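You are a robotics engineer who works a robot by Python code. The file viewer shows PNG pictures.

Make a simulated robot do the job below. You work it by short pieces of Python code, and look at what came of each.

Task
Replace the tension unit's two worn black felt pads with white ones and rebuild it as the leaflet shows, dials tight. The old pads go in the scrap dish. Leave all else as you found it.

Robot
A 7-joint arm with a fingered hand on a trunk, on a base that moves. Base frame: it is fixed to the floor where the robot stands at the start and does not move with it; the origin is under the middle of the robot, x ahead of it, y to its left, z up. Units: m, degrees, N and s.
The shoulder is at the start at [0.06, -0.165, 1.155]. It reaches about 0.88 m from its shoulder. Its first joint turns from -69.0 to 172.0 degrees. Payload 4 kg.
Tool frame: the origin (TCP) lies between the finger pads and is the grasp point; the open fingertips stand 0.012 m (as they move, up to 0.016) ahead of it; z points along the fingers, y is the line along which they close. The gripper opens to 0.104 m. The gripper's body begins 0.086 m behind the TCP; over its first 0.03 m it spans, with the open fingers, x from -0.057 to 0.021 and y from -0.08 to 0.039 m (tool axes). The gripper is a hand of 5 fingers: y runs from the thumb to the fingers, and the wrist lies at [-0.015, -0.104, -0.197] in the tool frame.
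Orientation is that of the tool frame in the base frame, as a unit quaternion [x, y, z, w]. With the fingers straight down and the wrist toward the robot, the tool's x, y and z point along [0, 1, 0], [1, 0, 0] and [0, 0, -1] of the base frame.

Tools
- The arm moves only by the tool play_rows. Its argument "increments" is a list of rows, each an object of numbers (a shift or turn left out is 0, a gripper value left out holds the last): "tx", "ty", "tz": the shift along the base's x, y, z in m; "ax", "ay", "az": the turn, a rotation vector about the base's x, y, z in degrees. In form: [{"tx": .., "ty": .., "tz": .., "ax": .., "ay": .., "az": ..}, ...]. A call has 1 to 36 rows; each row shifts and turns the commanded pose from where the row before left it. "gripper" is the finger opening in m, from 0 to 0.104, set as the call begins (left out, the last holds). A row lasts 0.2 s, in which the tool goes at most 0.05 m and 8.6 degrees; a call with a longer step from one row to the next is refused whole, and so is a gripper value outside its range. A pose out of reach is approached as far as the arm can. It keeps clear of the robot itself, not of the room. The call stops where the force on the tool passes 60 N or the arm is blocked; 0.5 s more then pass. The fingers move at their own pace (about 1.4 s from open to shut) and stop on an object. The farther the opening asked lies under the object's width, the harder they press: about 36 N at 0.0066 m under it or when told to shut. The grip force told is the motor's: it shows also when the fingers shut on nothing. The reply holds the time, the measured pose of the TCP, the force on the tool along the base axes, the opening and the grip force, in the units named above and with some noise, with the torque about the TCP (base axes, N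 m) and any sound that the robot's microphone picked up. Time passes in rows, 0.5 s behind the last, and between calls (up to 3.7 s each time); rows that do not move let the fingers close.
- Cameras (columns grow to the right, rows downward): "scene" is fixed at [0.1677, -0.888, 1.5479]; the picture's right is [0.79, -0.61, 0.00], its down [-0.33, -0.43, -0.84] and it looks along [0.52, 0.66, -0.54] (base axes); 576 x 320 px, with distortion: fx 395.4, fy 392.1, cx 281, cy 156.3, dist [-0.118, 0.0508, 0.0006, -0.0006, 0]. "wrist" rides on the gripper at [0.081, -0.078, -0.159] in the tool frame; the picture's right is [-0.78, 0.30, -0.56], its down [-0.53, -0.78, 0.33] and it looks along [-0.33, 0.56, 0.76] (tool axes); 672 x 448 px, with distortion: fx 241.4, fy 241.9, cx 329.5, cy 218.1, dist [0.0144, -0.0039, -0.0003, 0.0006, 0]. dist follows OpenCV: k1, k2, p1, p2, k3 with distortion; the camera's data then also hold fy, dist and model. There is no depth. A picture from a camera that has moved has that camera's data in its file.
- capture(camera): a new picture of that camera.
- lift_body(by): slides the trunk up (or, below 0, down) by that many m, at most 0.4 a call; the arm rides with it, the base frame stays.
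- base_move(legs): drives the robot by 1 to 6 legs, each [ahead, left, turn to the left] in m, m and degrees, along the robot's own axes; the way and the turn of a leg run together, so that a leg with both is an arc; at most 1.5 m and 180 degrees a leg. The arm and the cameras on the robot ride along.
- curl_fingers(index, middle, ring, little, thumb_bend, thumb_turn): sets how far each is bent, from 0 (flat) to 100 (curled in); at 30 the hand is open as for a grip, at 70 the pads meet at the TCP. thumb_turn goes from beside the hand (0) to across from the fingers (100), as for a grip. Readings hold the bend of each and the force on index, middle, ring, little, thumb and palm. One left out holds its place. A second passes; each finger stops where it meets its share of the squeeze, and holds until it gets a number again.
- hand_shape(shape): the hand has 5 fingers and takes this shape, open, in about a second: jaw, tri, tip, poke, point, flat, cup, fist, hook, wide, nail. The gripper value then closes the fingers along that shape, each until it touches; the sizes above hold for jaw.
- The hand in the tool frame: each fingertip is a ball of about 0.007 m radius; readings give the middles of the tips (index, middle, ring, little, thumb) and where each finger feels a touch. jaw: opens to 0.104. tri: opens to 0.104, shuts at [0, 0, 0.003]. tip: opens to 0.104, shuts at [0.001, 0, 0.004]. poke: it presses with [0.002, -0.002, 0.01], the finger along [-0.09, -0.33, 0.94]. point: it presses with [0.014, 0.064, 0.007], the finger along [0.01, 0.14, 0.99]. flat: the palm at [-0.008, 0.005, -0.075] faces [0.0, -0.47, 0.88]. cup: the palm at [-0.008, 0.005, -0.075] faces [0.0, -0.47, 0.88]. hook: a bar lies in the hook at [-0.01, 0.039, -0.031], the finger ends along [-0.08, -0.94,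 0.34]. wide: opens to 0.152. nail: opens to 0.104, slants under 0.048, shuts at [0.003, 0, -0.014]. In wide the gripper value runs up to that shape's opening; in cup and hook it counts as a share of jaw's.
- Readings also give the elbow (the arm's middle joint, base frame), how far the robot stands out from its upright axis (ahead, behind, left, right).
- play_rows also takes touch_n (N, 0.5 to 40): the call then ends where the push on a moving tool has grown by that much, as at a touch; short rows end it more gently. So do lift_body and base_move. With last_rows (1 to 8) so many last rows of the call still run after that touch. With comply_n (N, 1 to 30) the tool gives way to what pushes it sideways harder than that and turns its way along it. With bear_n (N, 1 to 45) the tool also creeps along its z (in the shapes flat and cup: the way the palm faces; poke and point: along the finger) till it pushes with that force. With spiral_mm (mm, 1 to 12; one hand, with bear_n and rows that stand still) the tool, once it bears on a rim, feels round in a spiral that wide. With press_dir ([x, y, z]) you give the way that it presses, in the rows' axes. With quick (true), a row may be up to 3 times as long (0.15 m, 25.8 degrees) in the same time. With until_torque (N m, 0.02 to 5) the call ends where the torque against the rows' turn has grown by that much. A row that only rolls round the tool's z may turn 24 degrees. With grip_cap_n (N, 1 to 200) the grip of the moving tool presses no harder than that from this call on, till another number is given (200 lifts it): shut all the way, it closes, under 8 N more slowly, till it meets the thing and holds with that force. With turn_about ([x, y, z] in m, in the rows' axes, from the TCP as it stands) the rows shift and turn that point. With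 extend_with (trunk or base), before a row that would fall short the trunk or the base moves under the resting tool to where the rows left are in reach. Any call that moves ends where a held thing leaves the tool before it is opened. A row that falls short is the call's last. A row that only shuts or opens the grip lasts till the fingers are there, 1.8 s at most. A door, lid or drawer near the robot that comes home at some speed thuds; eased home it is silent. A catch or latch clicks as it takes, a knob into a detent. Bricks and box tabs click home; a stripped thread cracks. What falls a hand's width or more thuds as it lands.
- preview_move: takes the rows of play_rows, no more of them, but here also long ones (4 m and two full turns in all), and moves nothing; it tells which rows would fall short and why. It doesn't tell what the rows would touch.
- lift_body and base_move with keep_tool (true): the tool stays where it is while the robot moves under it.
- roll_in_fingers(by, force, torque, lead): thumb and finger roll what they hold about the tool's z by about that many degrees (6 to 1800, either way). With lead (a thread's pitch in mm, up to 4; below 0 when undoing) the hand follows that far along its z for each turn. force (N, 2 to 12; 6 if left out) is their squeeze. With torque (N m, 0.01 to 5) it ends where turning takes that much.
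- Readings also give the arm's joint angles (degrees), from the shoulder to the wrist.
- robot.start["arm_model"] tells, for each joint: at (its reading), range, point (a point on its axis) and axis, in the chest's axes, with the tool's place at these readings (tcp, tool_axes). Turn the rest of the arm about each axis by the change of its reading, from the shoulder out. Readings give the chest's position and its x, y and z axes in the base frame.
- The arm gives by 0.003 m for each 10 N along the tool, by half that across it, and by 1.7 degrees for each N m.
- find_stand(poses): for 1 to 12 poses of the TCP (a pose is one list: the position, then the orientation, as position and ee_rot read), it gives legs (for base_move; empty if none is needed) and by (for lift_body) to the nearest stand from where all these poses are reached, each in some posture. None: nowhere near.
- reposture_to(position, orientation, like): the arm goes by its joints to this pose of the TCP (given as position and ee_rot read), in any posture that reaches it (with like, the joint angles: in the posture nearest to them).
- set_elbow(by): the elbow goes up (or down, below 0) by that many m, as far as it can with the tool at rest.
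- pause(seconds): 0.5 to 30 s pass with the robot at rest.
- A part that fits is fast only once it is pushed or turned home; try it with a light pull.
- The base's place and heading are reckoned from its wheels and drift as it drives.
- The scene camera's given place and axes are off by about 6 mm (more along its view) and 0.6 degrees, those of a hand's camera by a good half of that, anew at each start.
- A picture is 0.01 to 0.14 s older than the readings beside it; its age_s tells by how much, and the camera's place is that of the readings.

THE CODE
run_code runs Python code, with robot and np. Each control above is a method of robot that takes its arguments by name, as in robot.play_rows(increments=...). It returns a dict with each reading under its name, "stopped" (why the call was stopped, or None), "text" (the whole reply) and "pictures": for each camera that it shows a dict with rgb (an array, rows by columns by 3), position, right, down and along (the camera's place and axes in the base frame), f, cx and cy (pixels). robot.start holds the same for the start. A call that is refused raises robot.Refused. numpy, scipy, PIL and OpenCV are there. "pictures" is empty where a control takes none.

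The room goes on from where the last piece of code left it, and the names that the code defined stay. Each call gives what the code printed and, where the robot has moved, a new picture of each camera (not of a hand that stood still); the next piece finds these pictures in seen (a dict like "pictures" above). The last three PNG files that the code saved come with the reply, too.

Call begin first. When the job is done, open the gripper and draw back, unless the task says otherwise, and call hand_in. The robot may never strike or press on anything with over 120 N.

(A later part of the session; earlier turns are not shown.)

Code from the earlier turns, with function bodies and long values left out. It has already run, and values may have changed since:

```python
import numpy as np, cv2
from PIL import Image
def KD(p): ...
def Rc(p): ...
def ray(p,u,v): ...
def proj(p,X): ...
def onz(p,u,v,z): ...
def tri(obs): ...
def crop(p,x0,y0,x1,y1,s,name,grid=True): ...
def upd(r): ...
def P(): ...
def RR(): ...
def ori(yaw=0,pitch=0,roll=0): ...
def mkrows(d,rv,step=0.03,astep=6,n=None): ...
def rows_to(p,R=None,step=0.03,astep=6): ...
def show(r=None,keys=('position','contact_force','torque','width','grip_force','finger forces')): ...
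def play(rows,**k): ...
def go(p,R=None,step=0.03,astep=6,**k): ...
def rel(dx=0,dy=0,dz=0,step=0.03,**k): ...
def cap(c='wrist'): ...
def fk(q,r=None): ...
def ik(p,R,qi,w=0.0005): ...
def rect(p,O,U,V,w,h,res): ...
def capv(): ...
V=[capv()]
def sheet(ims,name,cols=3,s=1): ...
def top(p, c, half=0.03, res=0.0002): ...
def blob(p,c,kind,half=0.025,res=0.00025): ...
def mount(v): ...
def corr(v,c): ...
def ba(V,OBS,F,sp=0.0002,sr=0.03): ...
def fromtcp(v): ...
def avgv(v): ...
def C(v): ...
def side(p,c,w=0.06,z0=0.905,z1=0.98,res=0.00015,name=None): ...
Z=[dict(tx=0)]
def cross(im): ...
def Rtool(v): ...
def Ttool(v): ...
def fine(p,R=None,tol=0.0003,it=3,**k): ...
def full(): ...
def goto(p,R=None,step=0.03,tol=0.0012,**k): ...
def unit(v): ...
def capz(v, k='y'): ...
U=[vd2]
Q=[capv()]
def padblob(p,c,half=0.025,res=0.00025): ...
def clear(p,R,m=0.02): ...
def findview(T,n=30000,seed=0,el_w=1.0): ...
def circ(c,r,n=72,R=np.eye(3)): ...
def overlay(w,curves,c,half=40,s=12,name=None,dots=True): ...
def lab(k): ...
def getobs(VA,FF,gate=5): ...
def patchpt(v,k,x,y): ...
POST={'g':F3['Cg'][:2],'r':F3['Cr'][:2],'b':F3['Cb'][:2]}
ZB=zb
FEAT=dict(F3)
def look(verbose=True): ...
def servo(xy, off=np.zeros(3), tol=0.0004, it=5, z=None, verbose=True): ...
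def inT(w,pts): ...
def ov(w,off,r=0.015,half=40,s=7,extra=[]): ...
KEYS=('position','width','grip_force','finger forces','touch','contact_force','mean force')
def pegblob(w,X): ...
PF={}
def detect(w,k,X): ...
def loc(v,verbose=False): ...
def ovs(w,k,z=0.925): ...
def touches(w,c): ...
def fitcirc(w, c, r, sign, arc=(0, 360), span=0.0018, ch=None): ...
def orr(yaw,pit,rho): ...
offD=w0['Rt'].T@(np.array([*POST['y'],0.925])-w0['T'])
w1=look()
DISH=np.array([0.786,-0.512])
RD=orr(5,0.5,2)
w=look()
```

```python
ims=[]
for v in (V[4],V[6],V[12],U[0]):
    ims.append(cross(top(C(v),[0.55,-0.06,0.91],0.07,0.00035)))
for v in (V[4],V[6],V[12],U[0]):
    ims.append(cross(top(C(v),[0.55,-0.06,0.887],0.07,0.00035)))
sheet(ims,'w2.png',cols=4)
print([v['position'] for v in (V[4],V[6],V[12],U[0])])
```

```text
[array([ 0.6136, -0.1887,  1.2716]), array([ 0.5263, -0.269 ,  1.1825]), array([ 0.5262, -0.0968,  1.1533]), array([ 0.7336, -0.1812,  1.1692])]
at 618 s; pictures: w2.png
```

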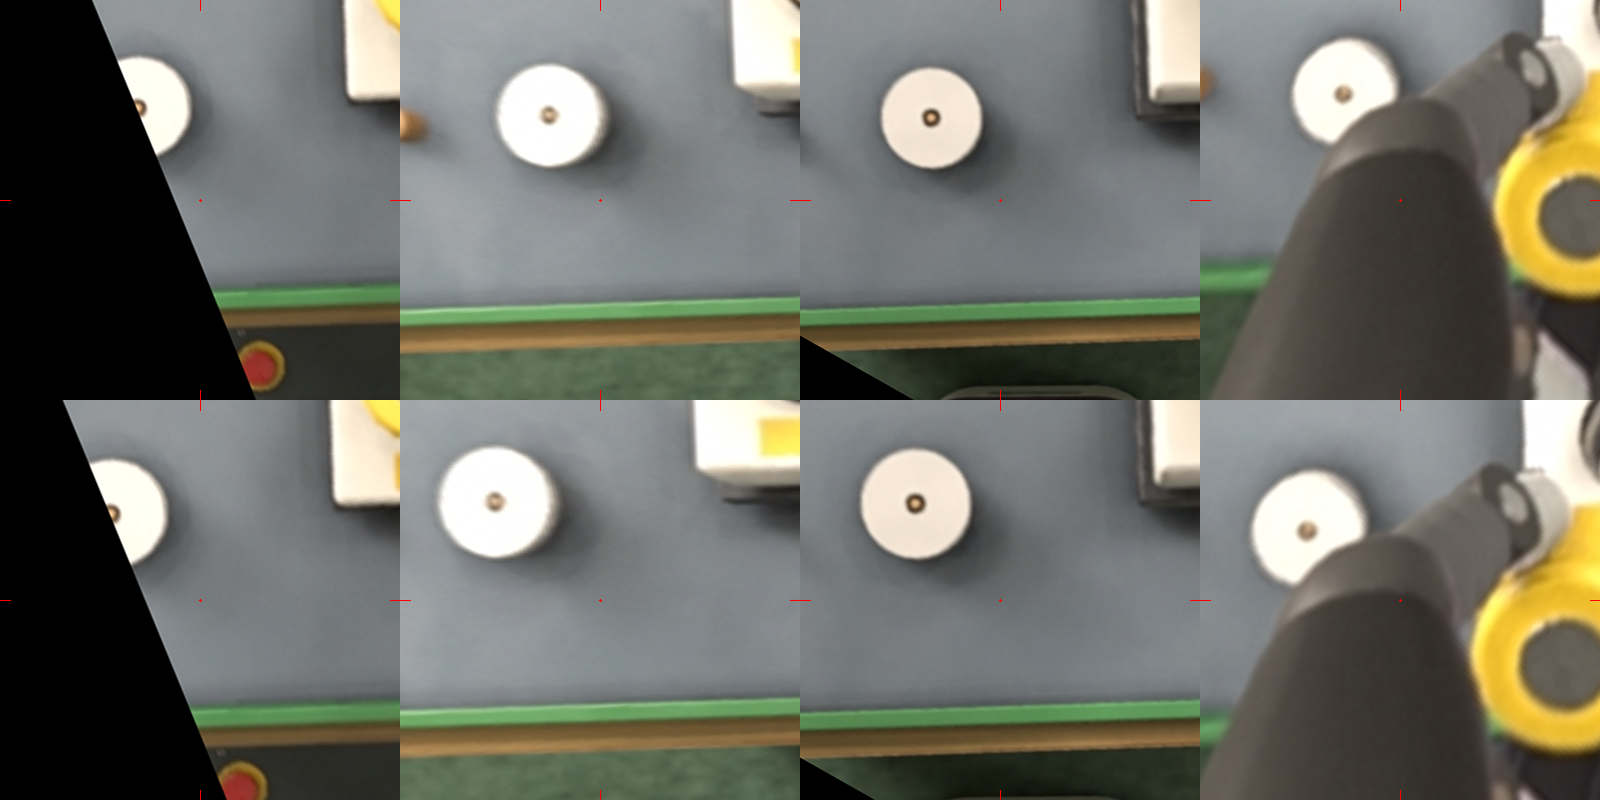

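```python
play(Z*2,gripper=0.042)
RP=orr(35,0.5,2)
offP=np.array([0.0003,-0.0002,-0.007])
cW=FEAT['W1'].copy();FEAT.pop('W1')
t=cW[:2]-RP.apply(offP)[:2]
go([0.75,-0.40,1.02],RP);go([0.70,-0.10,1.02],RP)
print(robot.preview_move(increments=rows_to([*t,0.89],RP))['text'][:100])
go([*t,0.98],RP);goto([*t,0.905],RP,step=0.012,touch_n=3);show(keys=KEYS+('joint angles','elbow'))
w=look();b=padblob(w,cW);print(onz(w,*b[0],0.8994),cW)
rel(dz=-0.012,step=0.003,touch_n=2);show(keys=KEYS)
w=servo(cW[:2],offP,tol=0.0005,z=0.8907,it=8)
r=play(Z*10,gripper=0.0,grip_cap_n=5);show(keys=KEYS+('fingertips',))
w0=look();touches(w0,cW);offD=w0['Rt'].T@(np.array([*cW[:2],0.899])-w0['T']);print(offD)
i1=ov(w0,offD,0.018,s=8)
r=play([dict(tz=0.003)]*4+Z*2);show(keys=KEYS)
w1=look();sheet([i1,ov(w1,offD,0.018,s=8)],'w2.png',cols=2)
```

```text
every row is in reach
fingertips at the last pose, as now bent (base frame): [[0.602, -0.014, 0.904]
t 630.8 ypr [34.9 -0.3  2.2] {'position': [0.5811, -0.0353, 0.9062], 'width': 0.0427, 'grip_force': 0.0, 'finger forces': [0.1, 0.0, 0.0, 0.0, 0.1, 0.0], 'touch': None, 'contact_force': [0.4, 0.9, 1.1], 'mean force': None, 'joint angles': [61.8, 50.3, -89.4, 123.8, 35.9, -54.9, 51.5], 'elbow': [0.4101, -0.4147, 1.1507]}  
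loc [ 0.5818 -0.0339  0.9051] 9 [-0.38 -0.56  0.92]
[ 0.5812 -0.0335  0.8994] [ 0.5808 -0.0335  0.8994]
t 632.1 ypr [35.1 -0.4  2.2] {'position': [0.5834, -0.0336, 0.8922], 'width': 0.0427, 'grip_force': 0.1, 'finger forces': [0.0, 0.1, 0.0, 0.0, 0.0, 0.0], 'touch': None, 'contact_force': [-0.2, -0.3, 0.0], 'mean force': None}  
  err mm [-2.04 -0.53 -1.14] 9
  err mm [ 1.11  0.56 -0.3 ] 9
  err mm [ 0.55  0.07 -0.97] 9
  err mm [ 0.72 -0.06 -0.29] 8
  err mm [0.1  0.46 0.71] 9
  err mm [ 0.06 -0.47  0.25] 9
t 638.7 ypr [35.1 -0.4  2.3] {'position': [0.5805, -0.0337, 0.8913], 'width': 0.0267, 'grip_force': 5.0, 'finger forces': [6.3, 0.0, 0.0, 0.0, 6.6, 0.1], 'touch': [[-0.0025, 0.0161, -0.0078], None, None, None, [-0.0007, -0.0169, -0.0067]], 'contact_force': [0.3, -0.2, 1.2], 'mean force': [-0.16, 0.0, 0.5], 'fingertips': [[0.0018, 0.0208, -0.0129], [-0.0094, -0.0036, -0.057], [-0.0256, -0.0054, -0.064], [-0.0366, -0.0058, -0.0696], [0.0029, -0.0236, -0.0151]]}  
loc [ 0.581  -0.0328  0.8907] 9 [-0.44 -0.08  0.27]
  touch i r 16.8 z 0.8985
  touch t r 16.4 z 0.8973
[-0.0001 -0.0005 -0.0083]
t 640.0 ypr [35.1 -0.4  2.3] {'position': [0.5799, -0.0348, 0.9025], 'width': 0.0267, 'grip_force': 4.8, 'finger forces': [6.3, 0.1, 0.1, 0.1, 6.3, 0.0], 'touch': [[-0.0027, 0.0166, -0.0069], None, None, None, [-0.0009, -0.0162, -0.0061]], 'contact_force': [-0.2, -0.7, 1.4], 'mean force': [0.06, -0.21, -0.09]}  
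loc [ 0.5807 -0.0343  0.9026] 9 [ 0.39 -1.26 -0.07]
at 640 s; pictures: scene, wrist, w2.png
```

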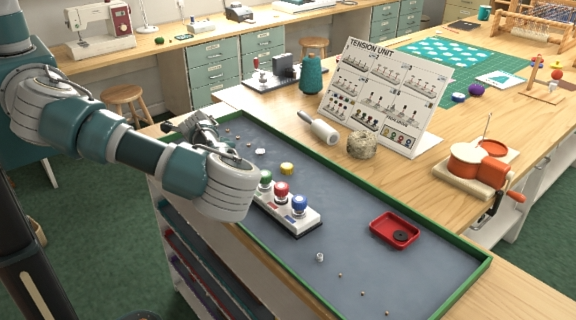

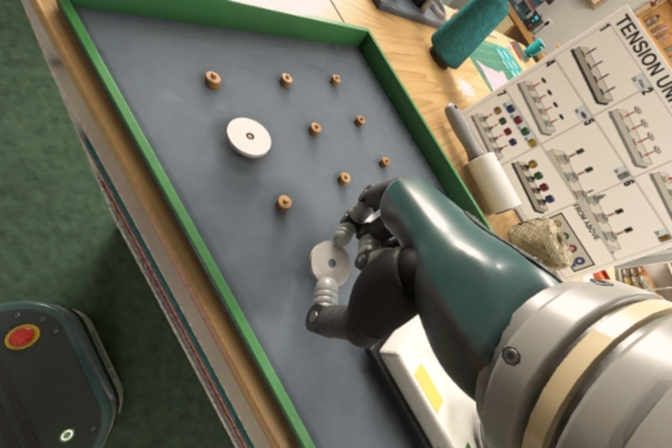

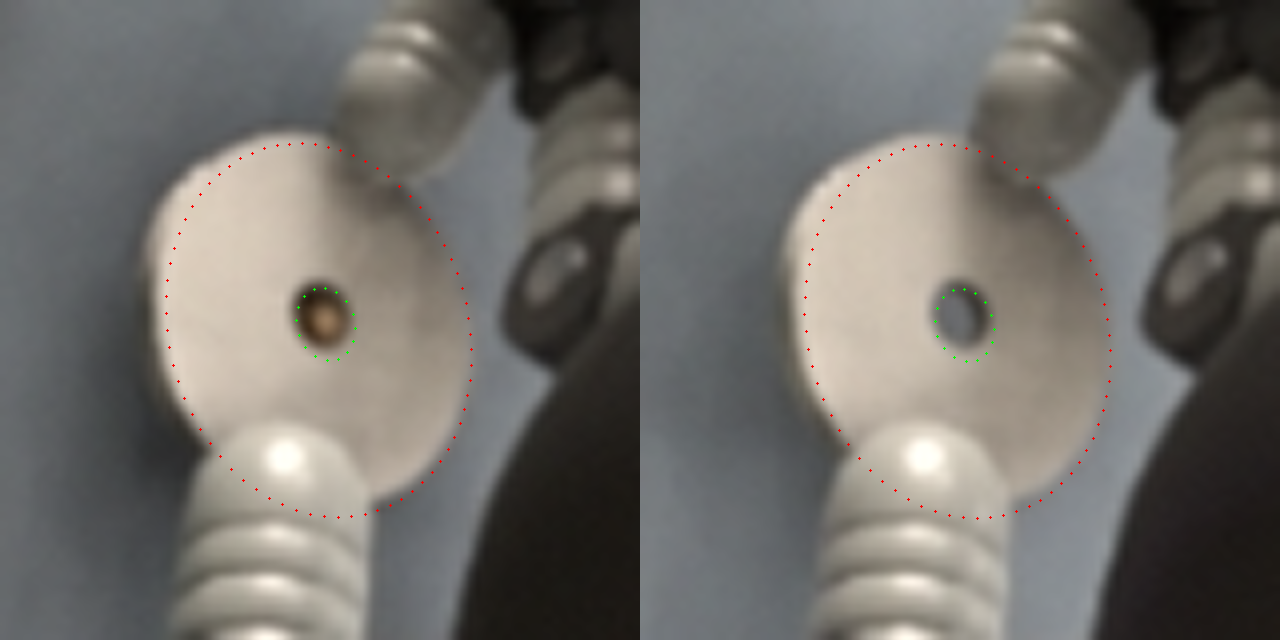

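```python
def holeoff(w,off,sign=+1,r=0.0034):
    c=inT(w,off)[0]
    for i in range(3): c,rr,n=fitcirc(w,c,r,sign,span=0.0014)
    o=w['Rt'].T@(c-w['T']);print('hole',o,round(rr,4),n);return o
offD=holeoff(w1,offD)
rel(dz=0.07,step=0.015)
t=POST['y']-RP.apply(offD)[:2]
go([*t,0.975],step=0.015);play(Z)
def postcur(k): return [circ([*POST[k],ZB],0.0028,16),circ([*POST[k],0.956],0.0028,16)]
w=look();o2=holeoff(w,offD)
i0=ov(w,offD,0.018,half=50,s=8,extra=postcur('y'))
rel(dz=0.025,step=0.01);w=look();i1=ov(w,offD,0.018,half=50,s=8,extra=postcur('y'))
i2=overlay(w,postcur('y'),[*POST['y'],0.94],20,20)
sheet([i0,i2],'w2.png',cols=2)
```

```text
hole [ 0.0008  0.0002 -0.0083] 0.0033 72
loc [ 0.6248 -0.1475  0.9752] 9 [-0.39  0.34 -0.58]
hole [ 0.0008 -0.0004 -0.0083] 0.0034 72
loc [ 0.6237 -0.149   0.9987] 11 [ 0.28 -0.14 -0.65]
at 645 s; pictures: scene, wrist, w2.png
```

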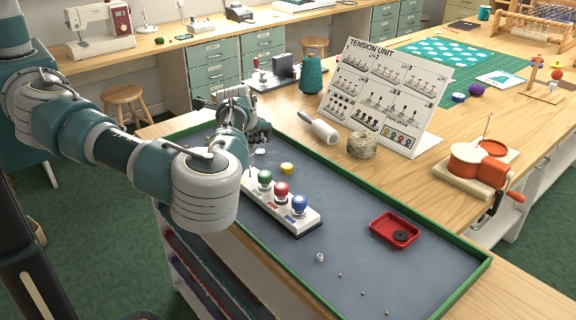

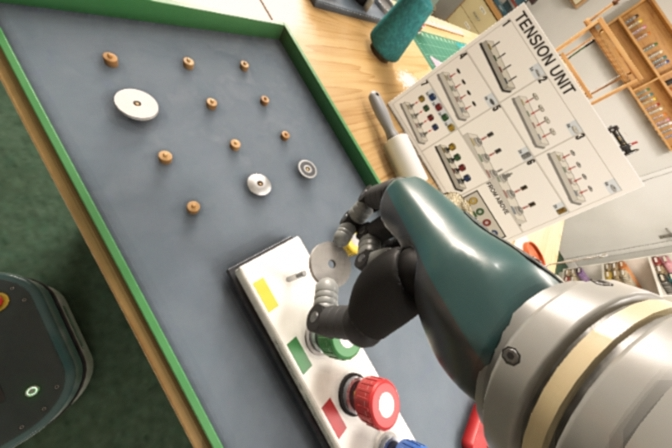

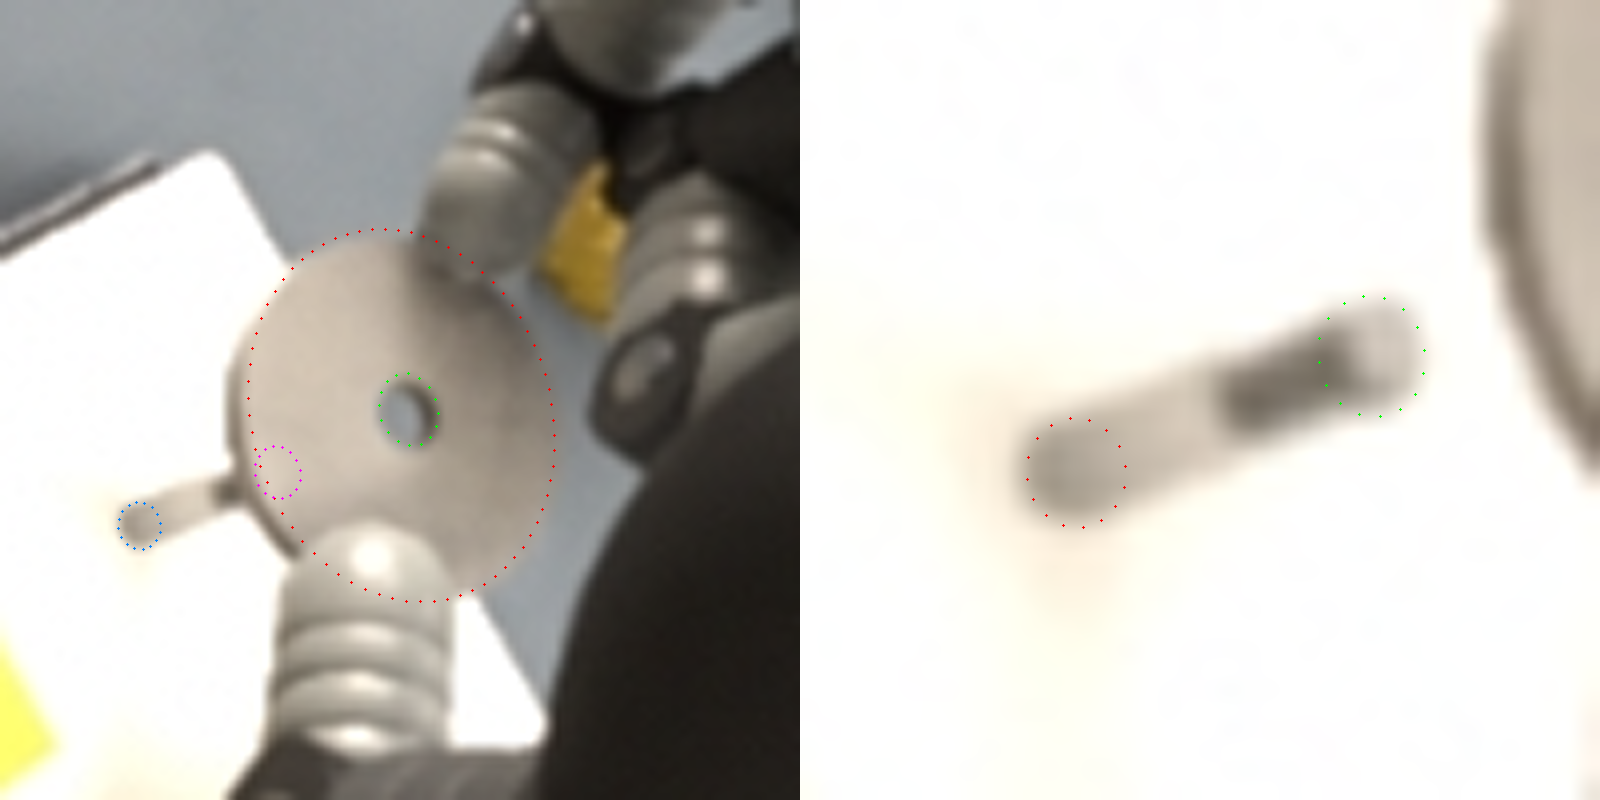

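```python
offD=holeoff(w,offD)
rel(dz=0.9575-w['T'][2],step=0.01)
w=look();offD=holeoff(w,offD)
w=servo(POST['y'],offD,tol=0.00035,z=0.956,it=10)
i0=ov(w,offD,0.018,half=35,s=10,extra=postcur('y'))
r=rel(dz=-0.011,step=0.001,touch_n=1.5);show(keys=KEYS)
w=look();print((inT(w,offD)[0][:2]-POST['y'])*1000);i1=ov(w,offD,0.018,half=35,s=10,extra=postcur('y'))
sheet([i0,i1],'w2.png',cols=2)
```

```text
hole [ 0.0007 -0.0003 -0.0083] 0.0034 72
loc [ 0.6244 -0.15    0.9595] 10 [-0.05  0.42 -0.29]
hole [ 0.001  -0.0008 -0.0083] 0.0041 29
  err mm [ 1.6   1.78 -3.5 ] 10
  err mm [ 0.95 -0.18  0.31] 10
  err mm [ 0.96  0.21 -0.1 ] 10
  err mm [-1.   -0.01  0.27] 9
  err mm [-0.2  -1.11 -0.19] 10
  err mm [ 0.09 -0.71 -0.17] 10
  err mm [-0.55  0.13  0.1 ] 11
  err mm [-0.65  0.36 -0.05] 11
  err mm [0.44 0.04 0.31] 9
  err mm [0.56 0.12 0.47] 9
  err mm [ 0.66 -0.54 -0.39] 10
t 654.4 ypr [35.1 -0.4  2.2] {'position': [0.6247, -0.1476, 0.9445], 'width': 0.0259, 'grip_force': 5.2, 'finger forces': [5.8, 0.0, 0.1, 0.1, 5.7, 0.0], 'touch': [[-0.0021, 0.0159, -0.0068], None, None, None, [-0.0021, -0.0178, -0.0073]], 'contact_force': [0.8, 1.2, -0.4], 'mean force': None}  
loc [ 0.6248 -0.1481  0.9453] 11 [ 0.54 -0.2  -0.52]
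[-1.2153  0.1574]
at 654 s; pictures: scene, wrist, w2.png
```

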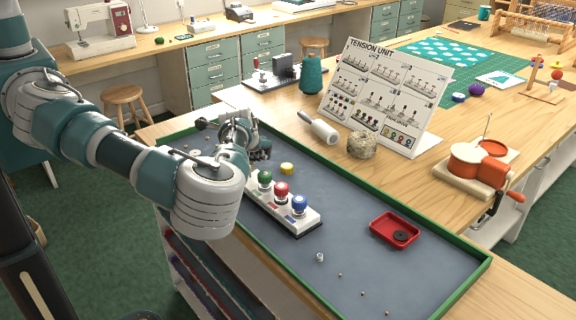

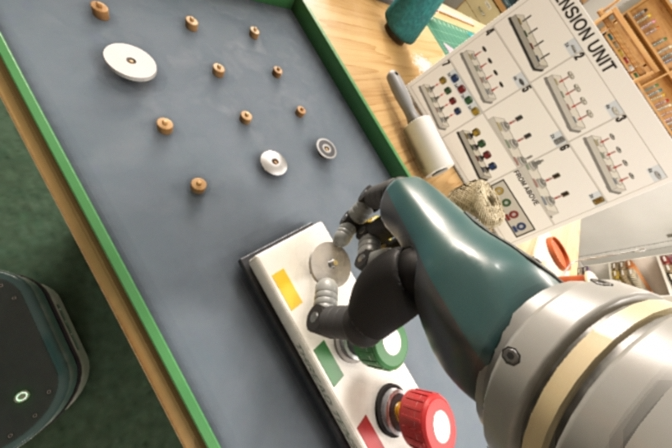

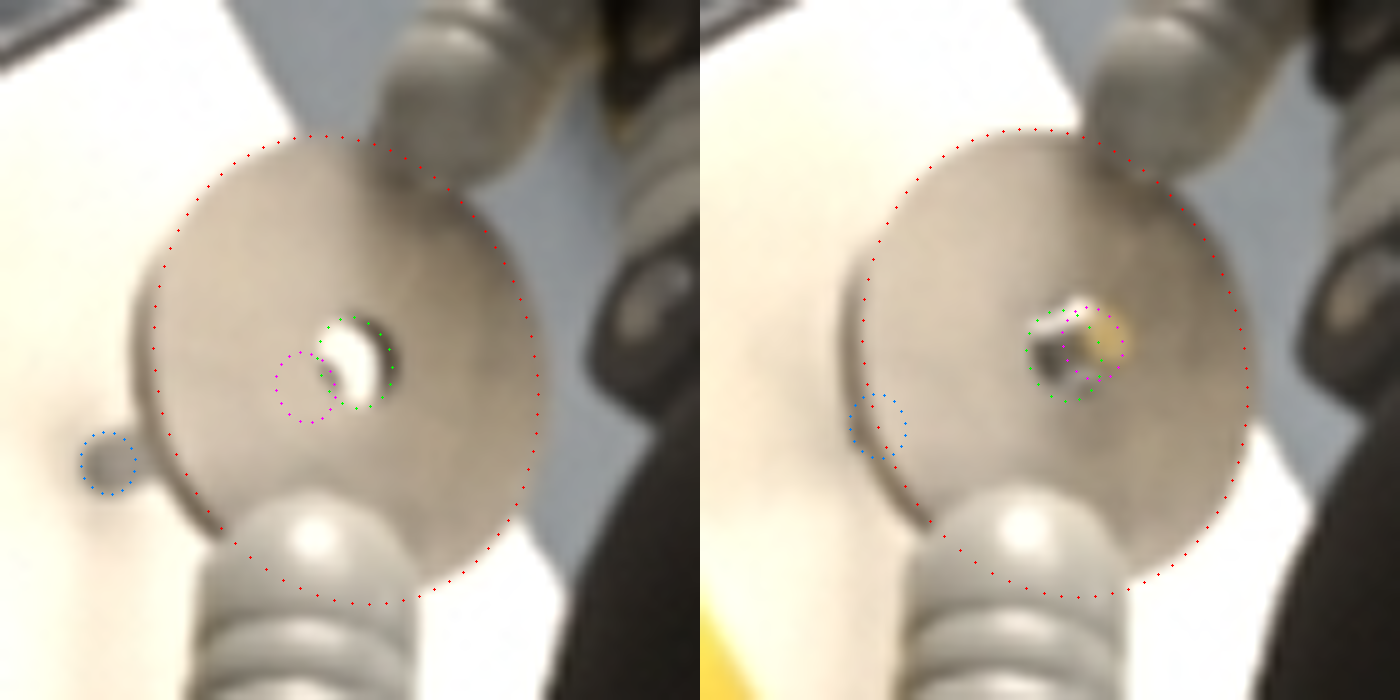

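```python
r=play(mkrows([0.0006,0,0.9185-w['T'][2]],[0,0,0],0.002),touch_n=3.5);show(keys=KEYS)
w=look()
r=rel(dz=-0.004,step=0.001,touch_n=1.8);show(keys=KEYS)
w=look();i0=ov(w,offD,0.018,half=40,s=9,extra=postcur('y'))
Image.fromarray(i0).save('w2.png')
```

```text
t 657.5 ypr [35.1 -0.4  2.2] {'position': [0.6248, -0.1479, 0.9192], 'width': 0.0259, 'grip_force': 4.9, 'finger forces': [5.9, 1.5, 0.0, 0.0, 5.8, 0.0], 'touch': [[-0.0018, 0.0154, -0.0074], [-0.0018, -0.0009, -0.0369], None, None, [-0.0024, -0.018, -0.0074]], 'contact_force': [1.0, -1.1, 2.2], 'mean force': None}  
loc [ 0.6248 -0.1477  0.9199] 8 [ 0.43  0.15 -0.61]
t 658.8 ypr [35.1 -0.3  2.2] {'position': [0.6252, -0.1493, 0.917], 'width': 0.0257, 'grip_force': 5.6, 'finger forces': [5.7, 0.0, 0.0, 0.0, 5.7, 0.1], 'touch': [[-0.0012, 0.0156, -0.007], None, None, None, [-0.0017, -0.0173, -0.0064]], 'contact_force': [0.0, 0.1, 0.6], 'mean force': None} STOP: stopped in row 4: the force on the tool changed by as much as was asked; the commanded pose now lies on the row's line, as far along as the tool got
loc [ 0.6251 -0.1486  0.9181] 9 [ 0.52 -0.68 -0.9 ]
at 659 s; pictures: scene, wrist, w2.png
```

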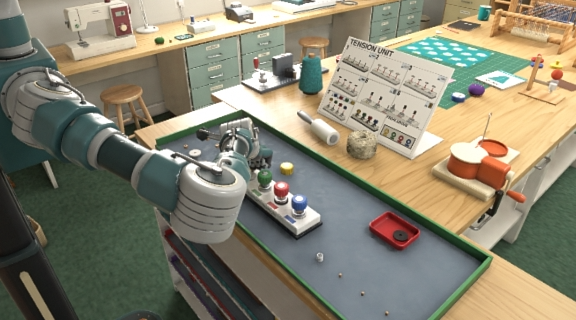

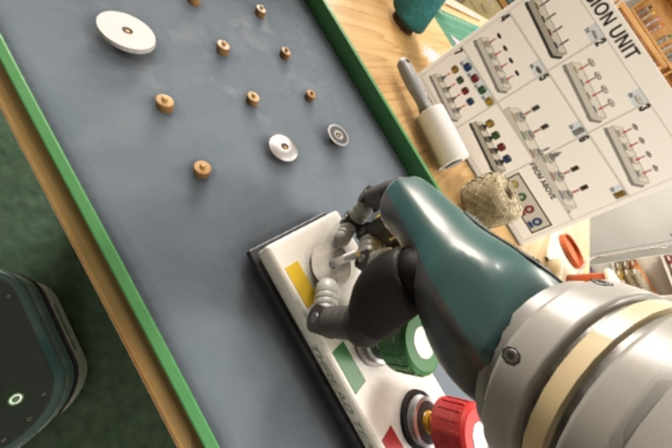

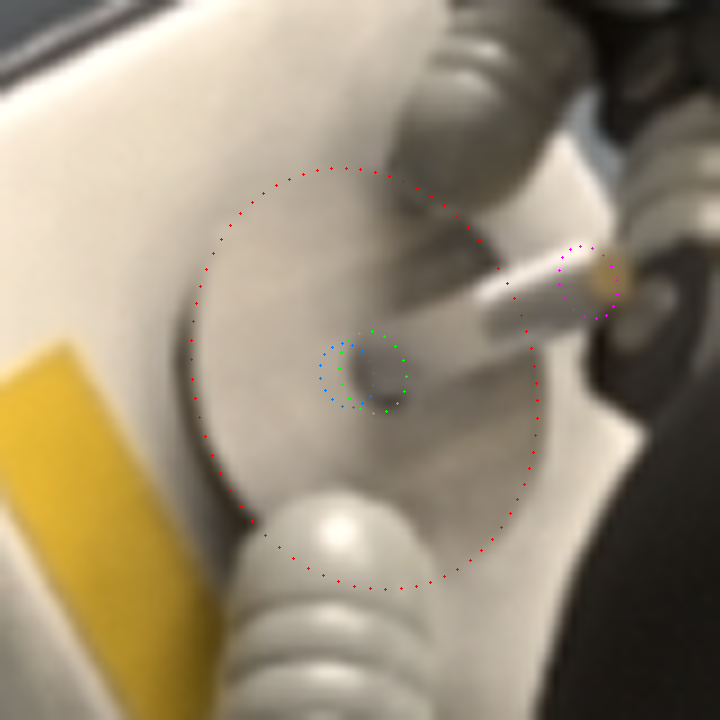

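```python
play(Z*5,gripper=0.038);show(keys=KEYS)
r=rel(dz=0.055,step=0.006);show(keys=KEYS)
w=look();i0=overlay(w,[circ([*POST['y'],0.925],0.018),circ([*POST['y'],0.9215],0.018)]+postcur('y'),[*POST['y'],0.93],35,10)
# on to the lower disc
RG_=orr(32,0.5,1.5)
offG=np.array([0.0018,-0.0002,-0.007])
c=PF['b0'];t=c[:2]-RG_.apply(offG)[:2]
go([*t,0.975],RG_,step=0.02);goto([*t,0.912],RG_,step=0.015)
w=look();cd=fitcirc(w,[*c[:2],0.896],0.015,-1);print(cd,c)
i1=overlay(w,[circ(cd[0],0.015)],cd[0],35,10)
sheet([i0,i1],'w2.png',cols=2)
```

```text
t 660.5 ypr [35.  -0.4  2.3] {'position': [0.6248, -0.1492, 0.9167], 'width': 0.0398, 'grip_force': 0.1, 'finger forces': [0.0, 0.0, 0.0, 0.0, 0.1, 0.0], 'touch': None, 'contact_force': [-0.5, 0.7, -0.4], 'mean force': [0.02, -0.02, 0.08]}  
t 663.0 ypr [35.1 -0.3  2.2] {'position': [0.6256, -0.1493, 0.9734], 'width': 0.0398, 'grip_force': 0.0, 'finger forces': [0.0, 0.1, 0.0, 0.0, 0.0, 0.0], 'touch': None, 'contact_force': [-0.5, -0.6, -0.1], 'mean force': None}  
loc [ 0.6257 -0.1487  0.9728] 9 [ 0.19 -0.65  0.08]
loc [ 0.6615 -0.0328  0.9127] 8 [ 0.24  0.53 -0.29]
(array([ 0.6609, -0.0294,  0.896 ]), np.float64(0.015060471827032153), 71) [ 0.6609 -0.0306  0.8924]
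at 666 s; pictures: scene, wrist, w2.png
```

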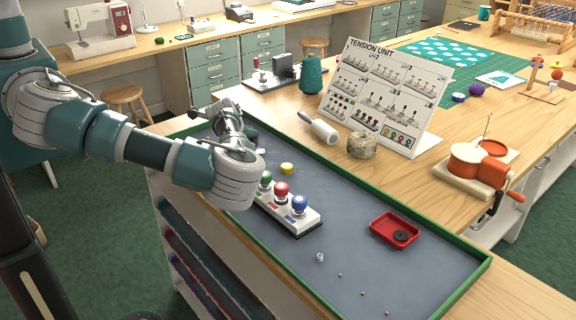

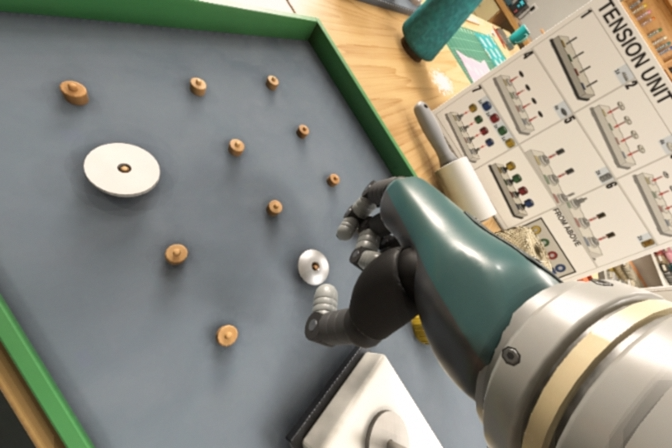

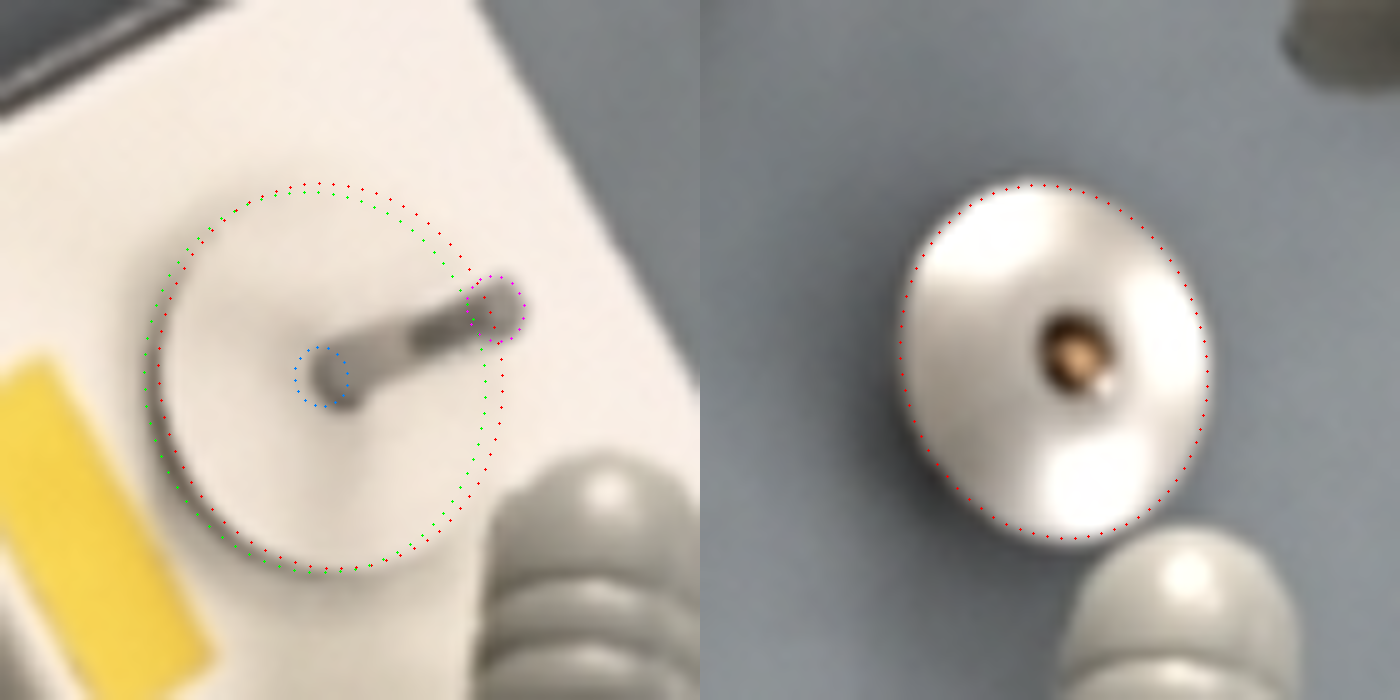

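```python
play(Z*3,gripper=0.034)
rel(dz=-0.02,step=0.005,touch_n=2);show(keys=KEYS)
w=servo(cd[0][:2],offG,tol=0.0005,z=0.8873,it=8)
r=play(Z*10,gripper=0.0,grip_cap_n=4);show(keys=KEYS+('fingertips',))
w0=look();touches(w0,cd[0]);offD=w0['Rt'].T@(np.array([*cd[0][:2],0.896])-w0['T']);print(offD)
i1=ov(w0,offD,s=8)
r=play([dict(tz=0.003)]*4+Z*2);show(keys=KEYS)
w1=look();sheet([i1,ov(w1,offD,s=8)],'w2.png',cols=2)
```

```text
t 668.6 ypr [31.9 -0.3  1.5] {'position': [0.6594, -0.0316, 0.894], 'width': 0.0347, 'grip_force': 0.0, 'finger forces': [0.0, 0.0, 0.1, 0.0, 0.0, 0.0], 'touch': None, 'contact_force': [-0.3, 0.3, 0.4], 'mean force': None}  
  err mm [ 2.36  0.87 -6.18] 8
  err mm [0.15 0.79 0.09] 5
  err mm [-0.04  0.08 -0.15] 8
t 672.7 ypr [32.  -0.3  1.5] {'position': [0.6624, -0.0315, 0.8878], 'width': 0.022, 'grip_force': 3.8, 'finger forces': [4.7, 0.0, 0.0, 0.1, 5.2, 0.0], 'touch': [[-0.0017, 0.0127, -0.0082], None, None, None, [-0.001, -0.0149, -0.0067]], 'contact_force': [-0.6, -0.3, 0.1], 'mean force': [-0.19, -0.16, 0.71], 'fingertips': [[0.0027, 0.0178, -0.0132], [-0.0085, -0.003, -0.0553], [-0.0251, -0.0054, -0.0615], [-0.0356, -0.0068, -0.0669], [0.0021, -0.0196, -0.0152]]}  
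loc [ 0.662  -0.0307  0.888 ] 8 [-0.31  0.03 -0.2 ]
  touch i r 13.4 z 0.8962
  touch t r 15.0 z 0.8945
[ 0.0019 -0.0002 -0.008 ]
t 674.0 ypr [32.  -0.3  1.5] {'position': [0.6629, -0.0289, 0.8983], 'width': 0.0221, 'grip_force': 4.4, 'finger forces': [4.5, 0.0, 0.0, 0.0, 4.6, 0.1], 'touch': [[-0.0016, 0.0131, -0.008], None, None, None, [-0.0005, -0.0153, -0.0071]], 'contact_force': [-0.2, 0.0, 0.0], 'mean force': [0.27, 0.29, 0.22]}  
loc [ 0.6628 -0.0292  0.8988] 8 [ 0.14 -0.26 -0.37]
at 674 s; pictures: scene, wrist, w2.png
```

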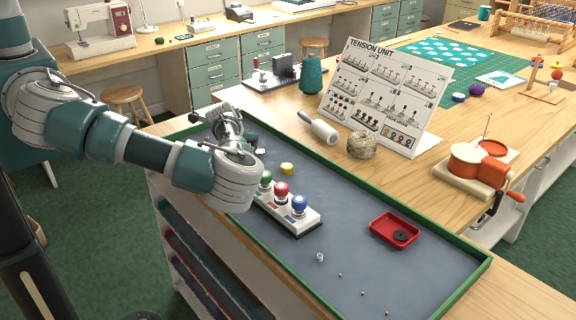

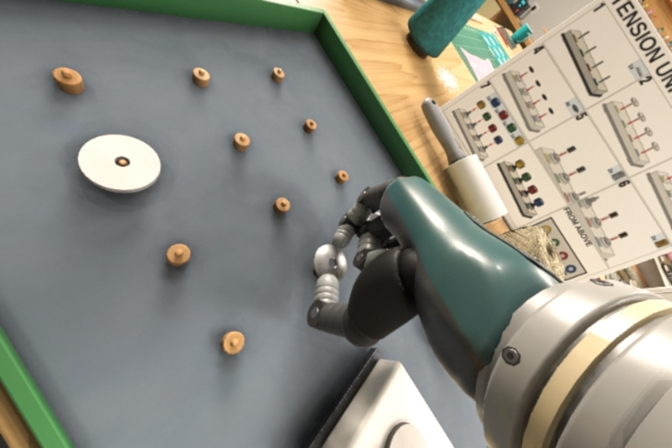

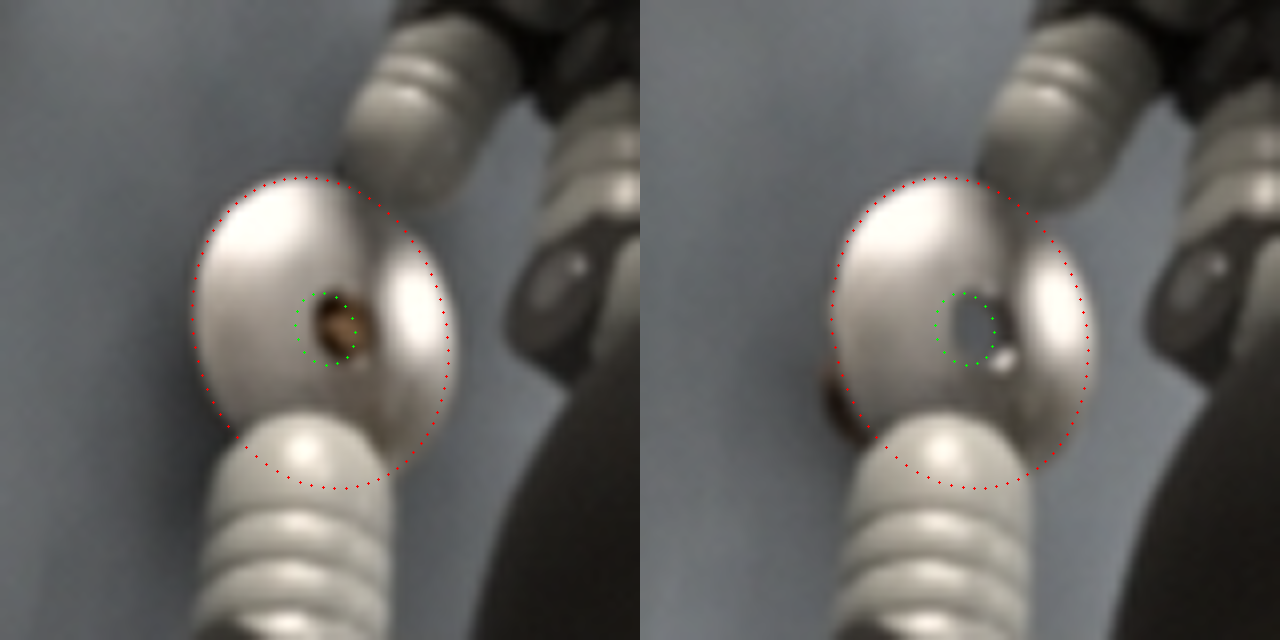

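```python
def rimoff(w,off,r=0.015,sign=-1):
    c=inT(w,off)[0]
    for i in range(2): c,rr,n=fitcirc(w,c,r,sign,span=0.0016)
    o=w['Rt'].T@(c-w['T']);print('rim',o,round(rr,4),n);return o
offD=rimoff(w1,offD)
rel(dz=0.065,step=0.015);w=look();offD=rimoff(w,offD);i0=ov(w,offD,half=30,s=11)
t=POST['y']-RR().apply(offD)[:2]
go([*t,0.965],step=0.015);play(Z)
w=look();rel(dz=0.9545-w['T'][2],step=0.005)
w=servo(POST['y'],offD,tol=0.0005,z=0.9545,it=6)
i1=ov(w,offD,half=30,s=11,extra=postcur('y'));sheet([i0,i1],'w2.png',cols=2)
```

```text
rim [ 0.0015 -0.0001 -0.008 ] 0.0151 44
loc [ 0.663  -0.0282  0.9645] 9 [ 0.47 -0.26  0.11]
rim [ 0.0014  0.     -0.008 ] 0.015 36
loc [ 0.6255 -0.1506  0.9631] 12 [ 0.53  0.21 -0.06]
  err mm [ 0.07  2.38 -0.49] 11
  err mm [-0.76 -0.5  -0.62] 12
  err mm [-0.52 -0.36 -0.6 ] 11
  err mm [ 0.94  0.48 -0.06] 11
  err mm [ 0.04  0.15 -0.18] 11
at 681 s; pictures: scene, wrist, w2.png
```

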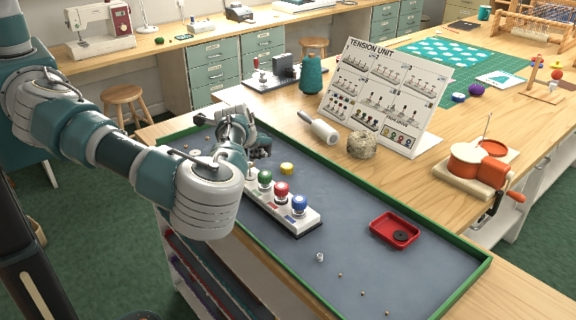

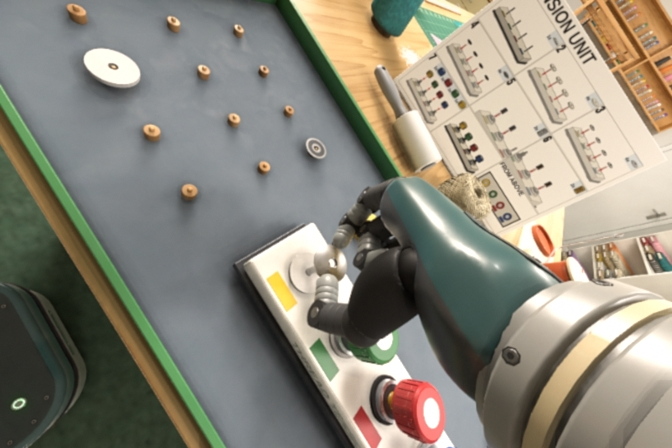

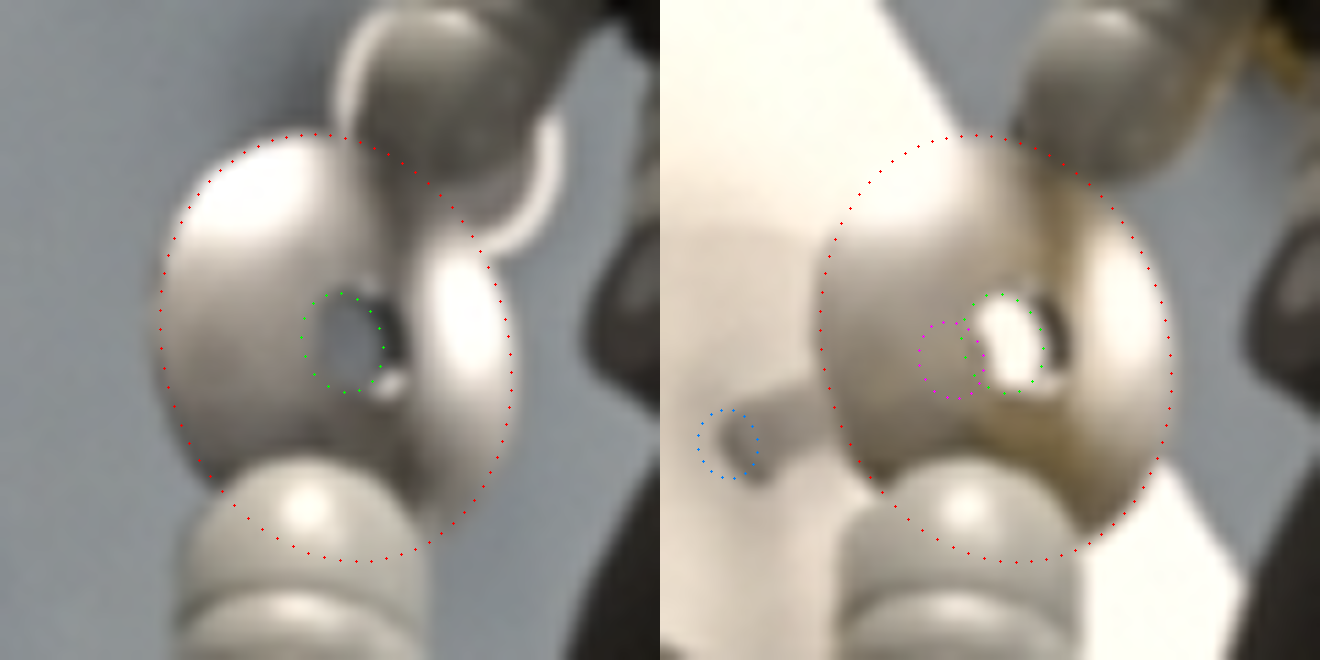

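```python
def thread_on(k,offD,zend,rr=0.015):
    r=rel(dz=-0.011,step=0.001,touch_n=1.5);show(keys=KEYS)
    w=look();e=(inT(w,offD)[0][:2]-POST[k]);print('off mm',e*1000);i0=ov(w,offD,rr,half=35,s=10,extra=postcur(k))
    if r['stopped']: Image.fromarray(i0).save('w2.png');return False
    r=play(mkrows([*(-e*0.6),zend-w['T'][2]],[0,0,0],0.002),touch_n=2.5);show(keys=KEYS)
    w=look();i1=ov(w,offD,rr,half=35,s=10,extra=postcur(k));sheet([i0,i1],'w2.png',cols=2);return not r['stopped']
thread_on('y',offD,0.9195)
```

```text
t 682.8 ypr [32.1 -0.3  1.5] {'position': [0.6267, -0.148, 0.9498], 'width': 0.0221, 'grip_force': 4.1, 'finger forces': [4.7, 0.0, 0.0, 0.1, 4.7, 0.0], 'touch': [[-0.0018, 0.0131, -0.0079], None, None, None, [0.0, -0.0154, -0.0072]], 'contact_force': [-0.5, 0.2, 0.4], 'mean force': None} STOP: stopped in row 7: the force on the tool changed by as much as was asked; the commanded pose now lies on the row's line, as far along as the tool got
loc [ 0.6255 -0.1487  0.9499] 11 [ 0.34  0.35 -0.77]
off mm [-0.0395  0.3772]
at 683 s; pictures: scene, wrist, w2.png
```

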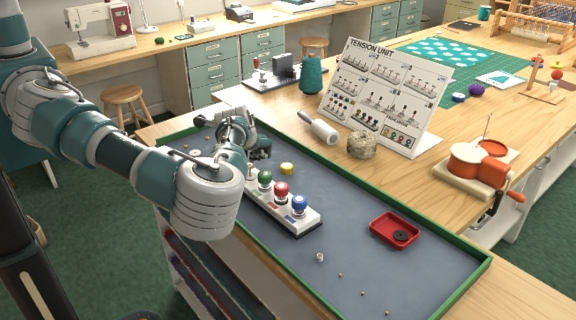

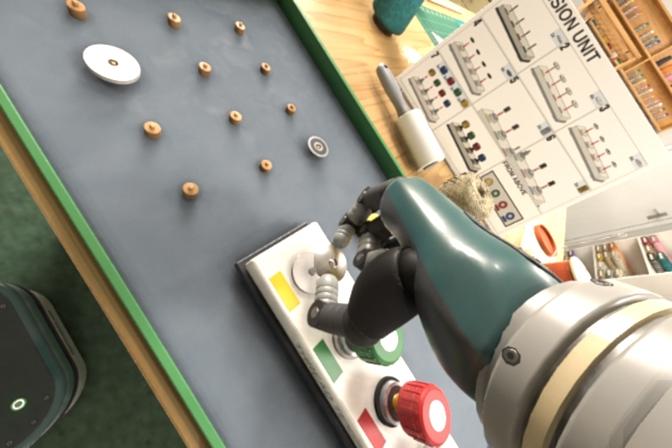

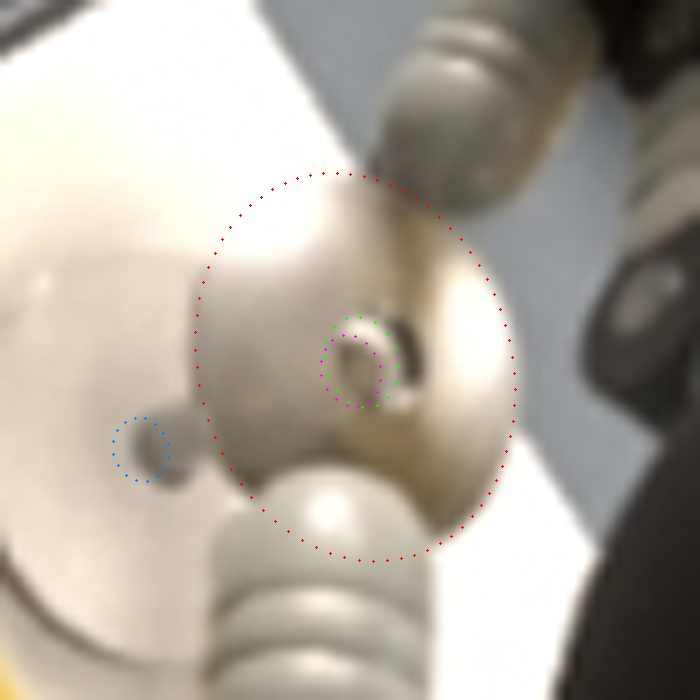

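```python
r=rel(dz=-0.006,step=0.001,touch_n=2.2);show(keys=KEYS)
w=look();e=(inT(w,offD)[0][:2]-POST['y']);print('off mm',e*1000);i0=ov(w,offD,half=35,s=10,extra=postcur('y'));ims=[i0]
if not r['stopped']:
    r=play(mkrows([*(-e*0.6),0.9195-w['T'][2]],[0,0,0],0.002),touch_n=2.5);show(keys=KEYS)
    w=look();ims.append(ov(w,offD,half=35,s=10,extra=postcur('y')))
sheet(ims,'w2.png',cols=2)
```

```text
t 683.5 ypr [32.  -0.3  1.3] {'position': [0.6265, -0.1484, 0.9497], 'width': 0.0221, 'grip_force': 3.8, 'finger forces': [4.8, 0.0, 0.1, 0.0, 5.5, 0.0], 'touch': [[-0.0027, 0.0135, -0.0075], None, None, None, [-0.0004, -0.0149, -0.0066]], 'contact_force': [-0.2, -1.3, -0.1], 'mean force': None} STOP: stopped in row 1: the force on the tool changed by as much as was asked; the commanded pose now lies on the row's line, as far along as the tool got
loc [ 0.6257 -0.1482  0.9496] 11 [-0.38  0.05 -0.81]
off mm [0.1828 0.8956]
at 684 s; pictures: scene, wrist, w2.png
```

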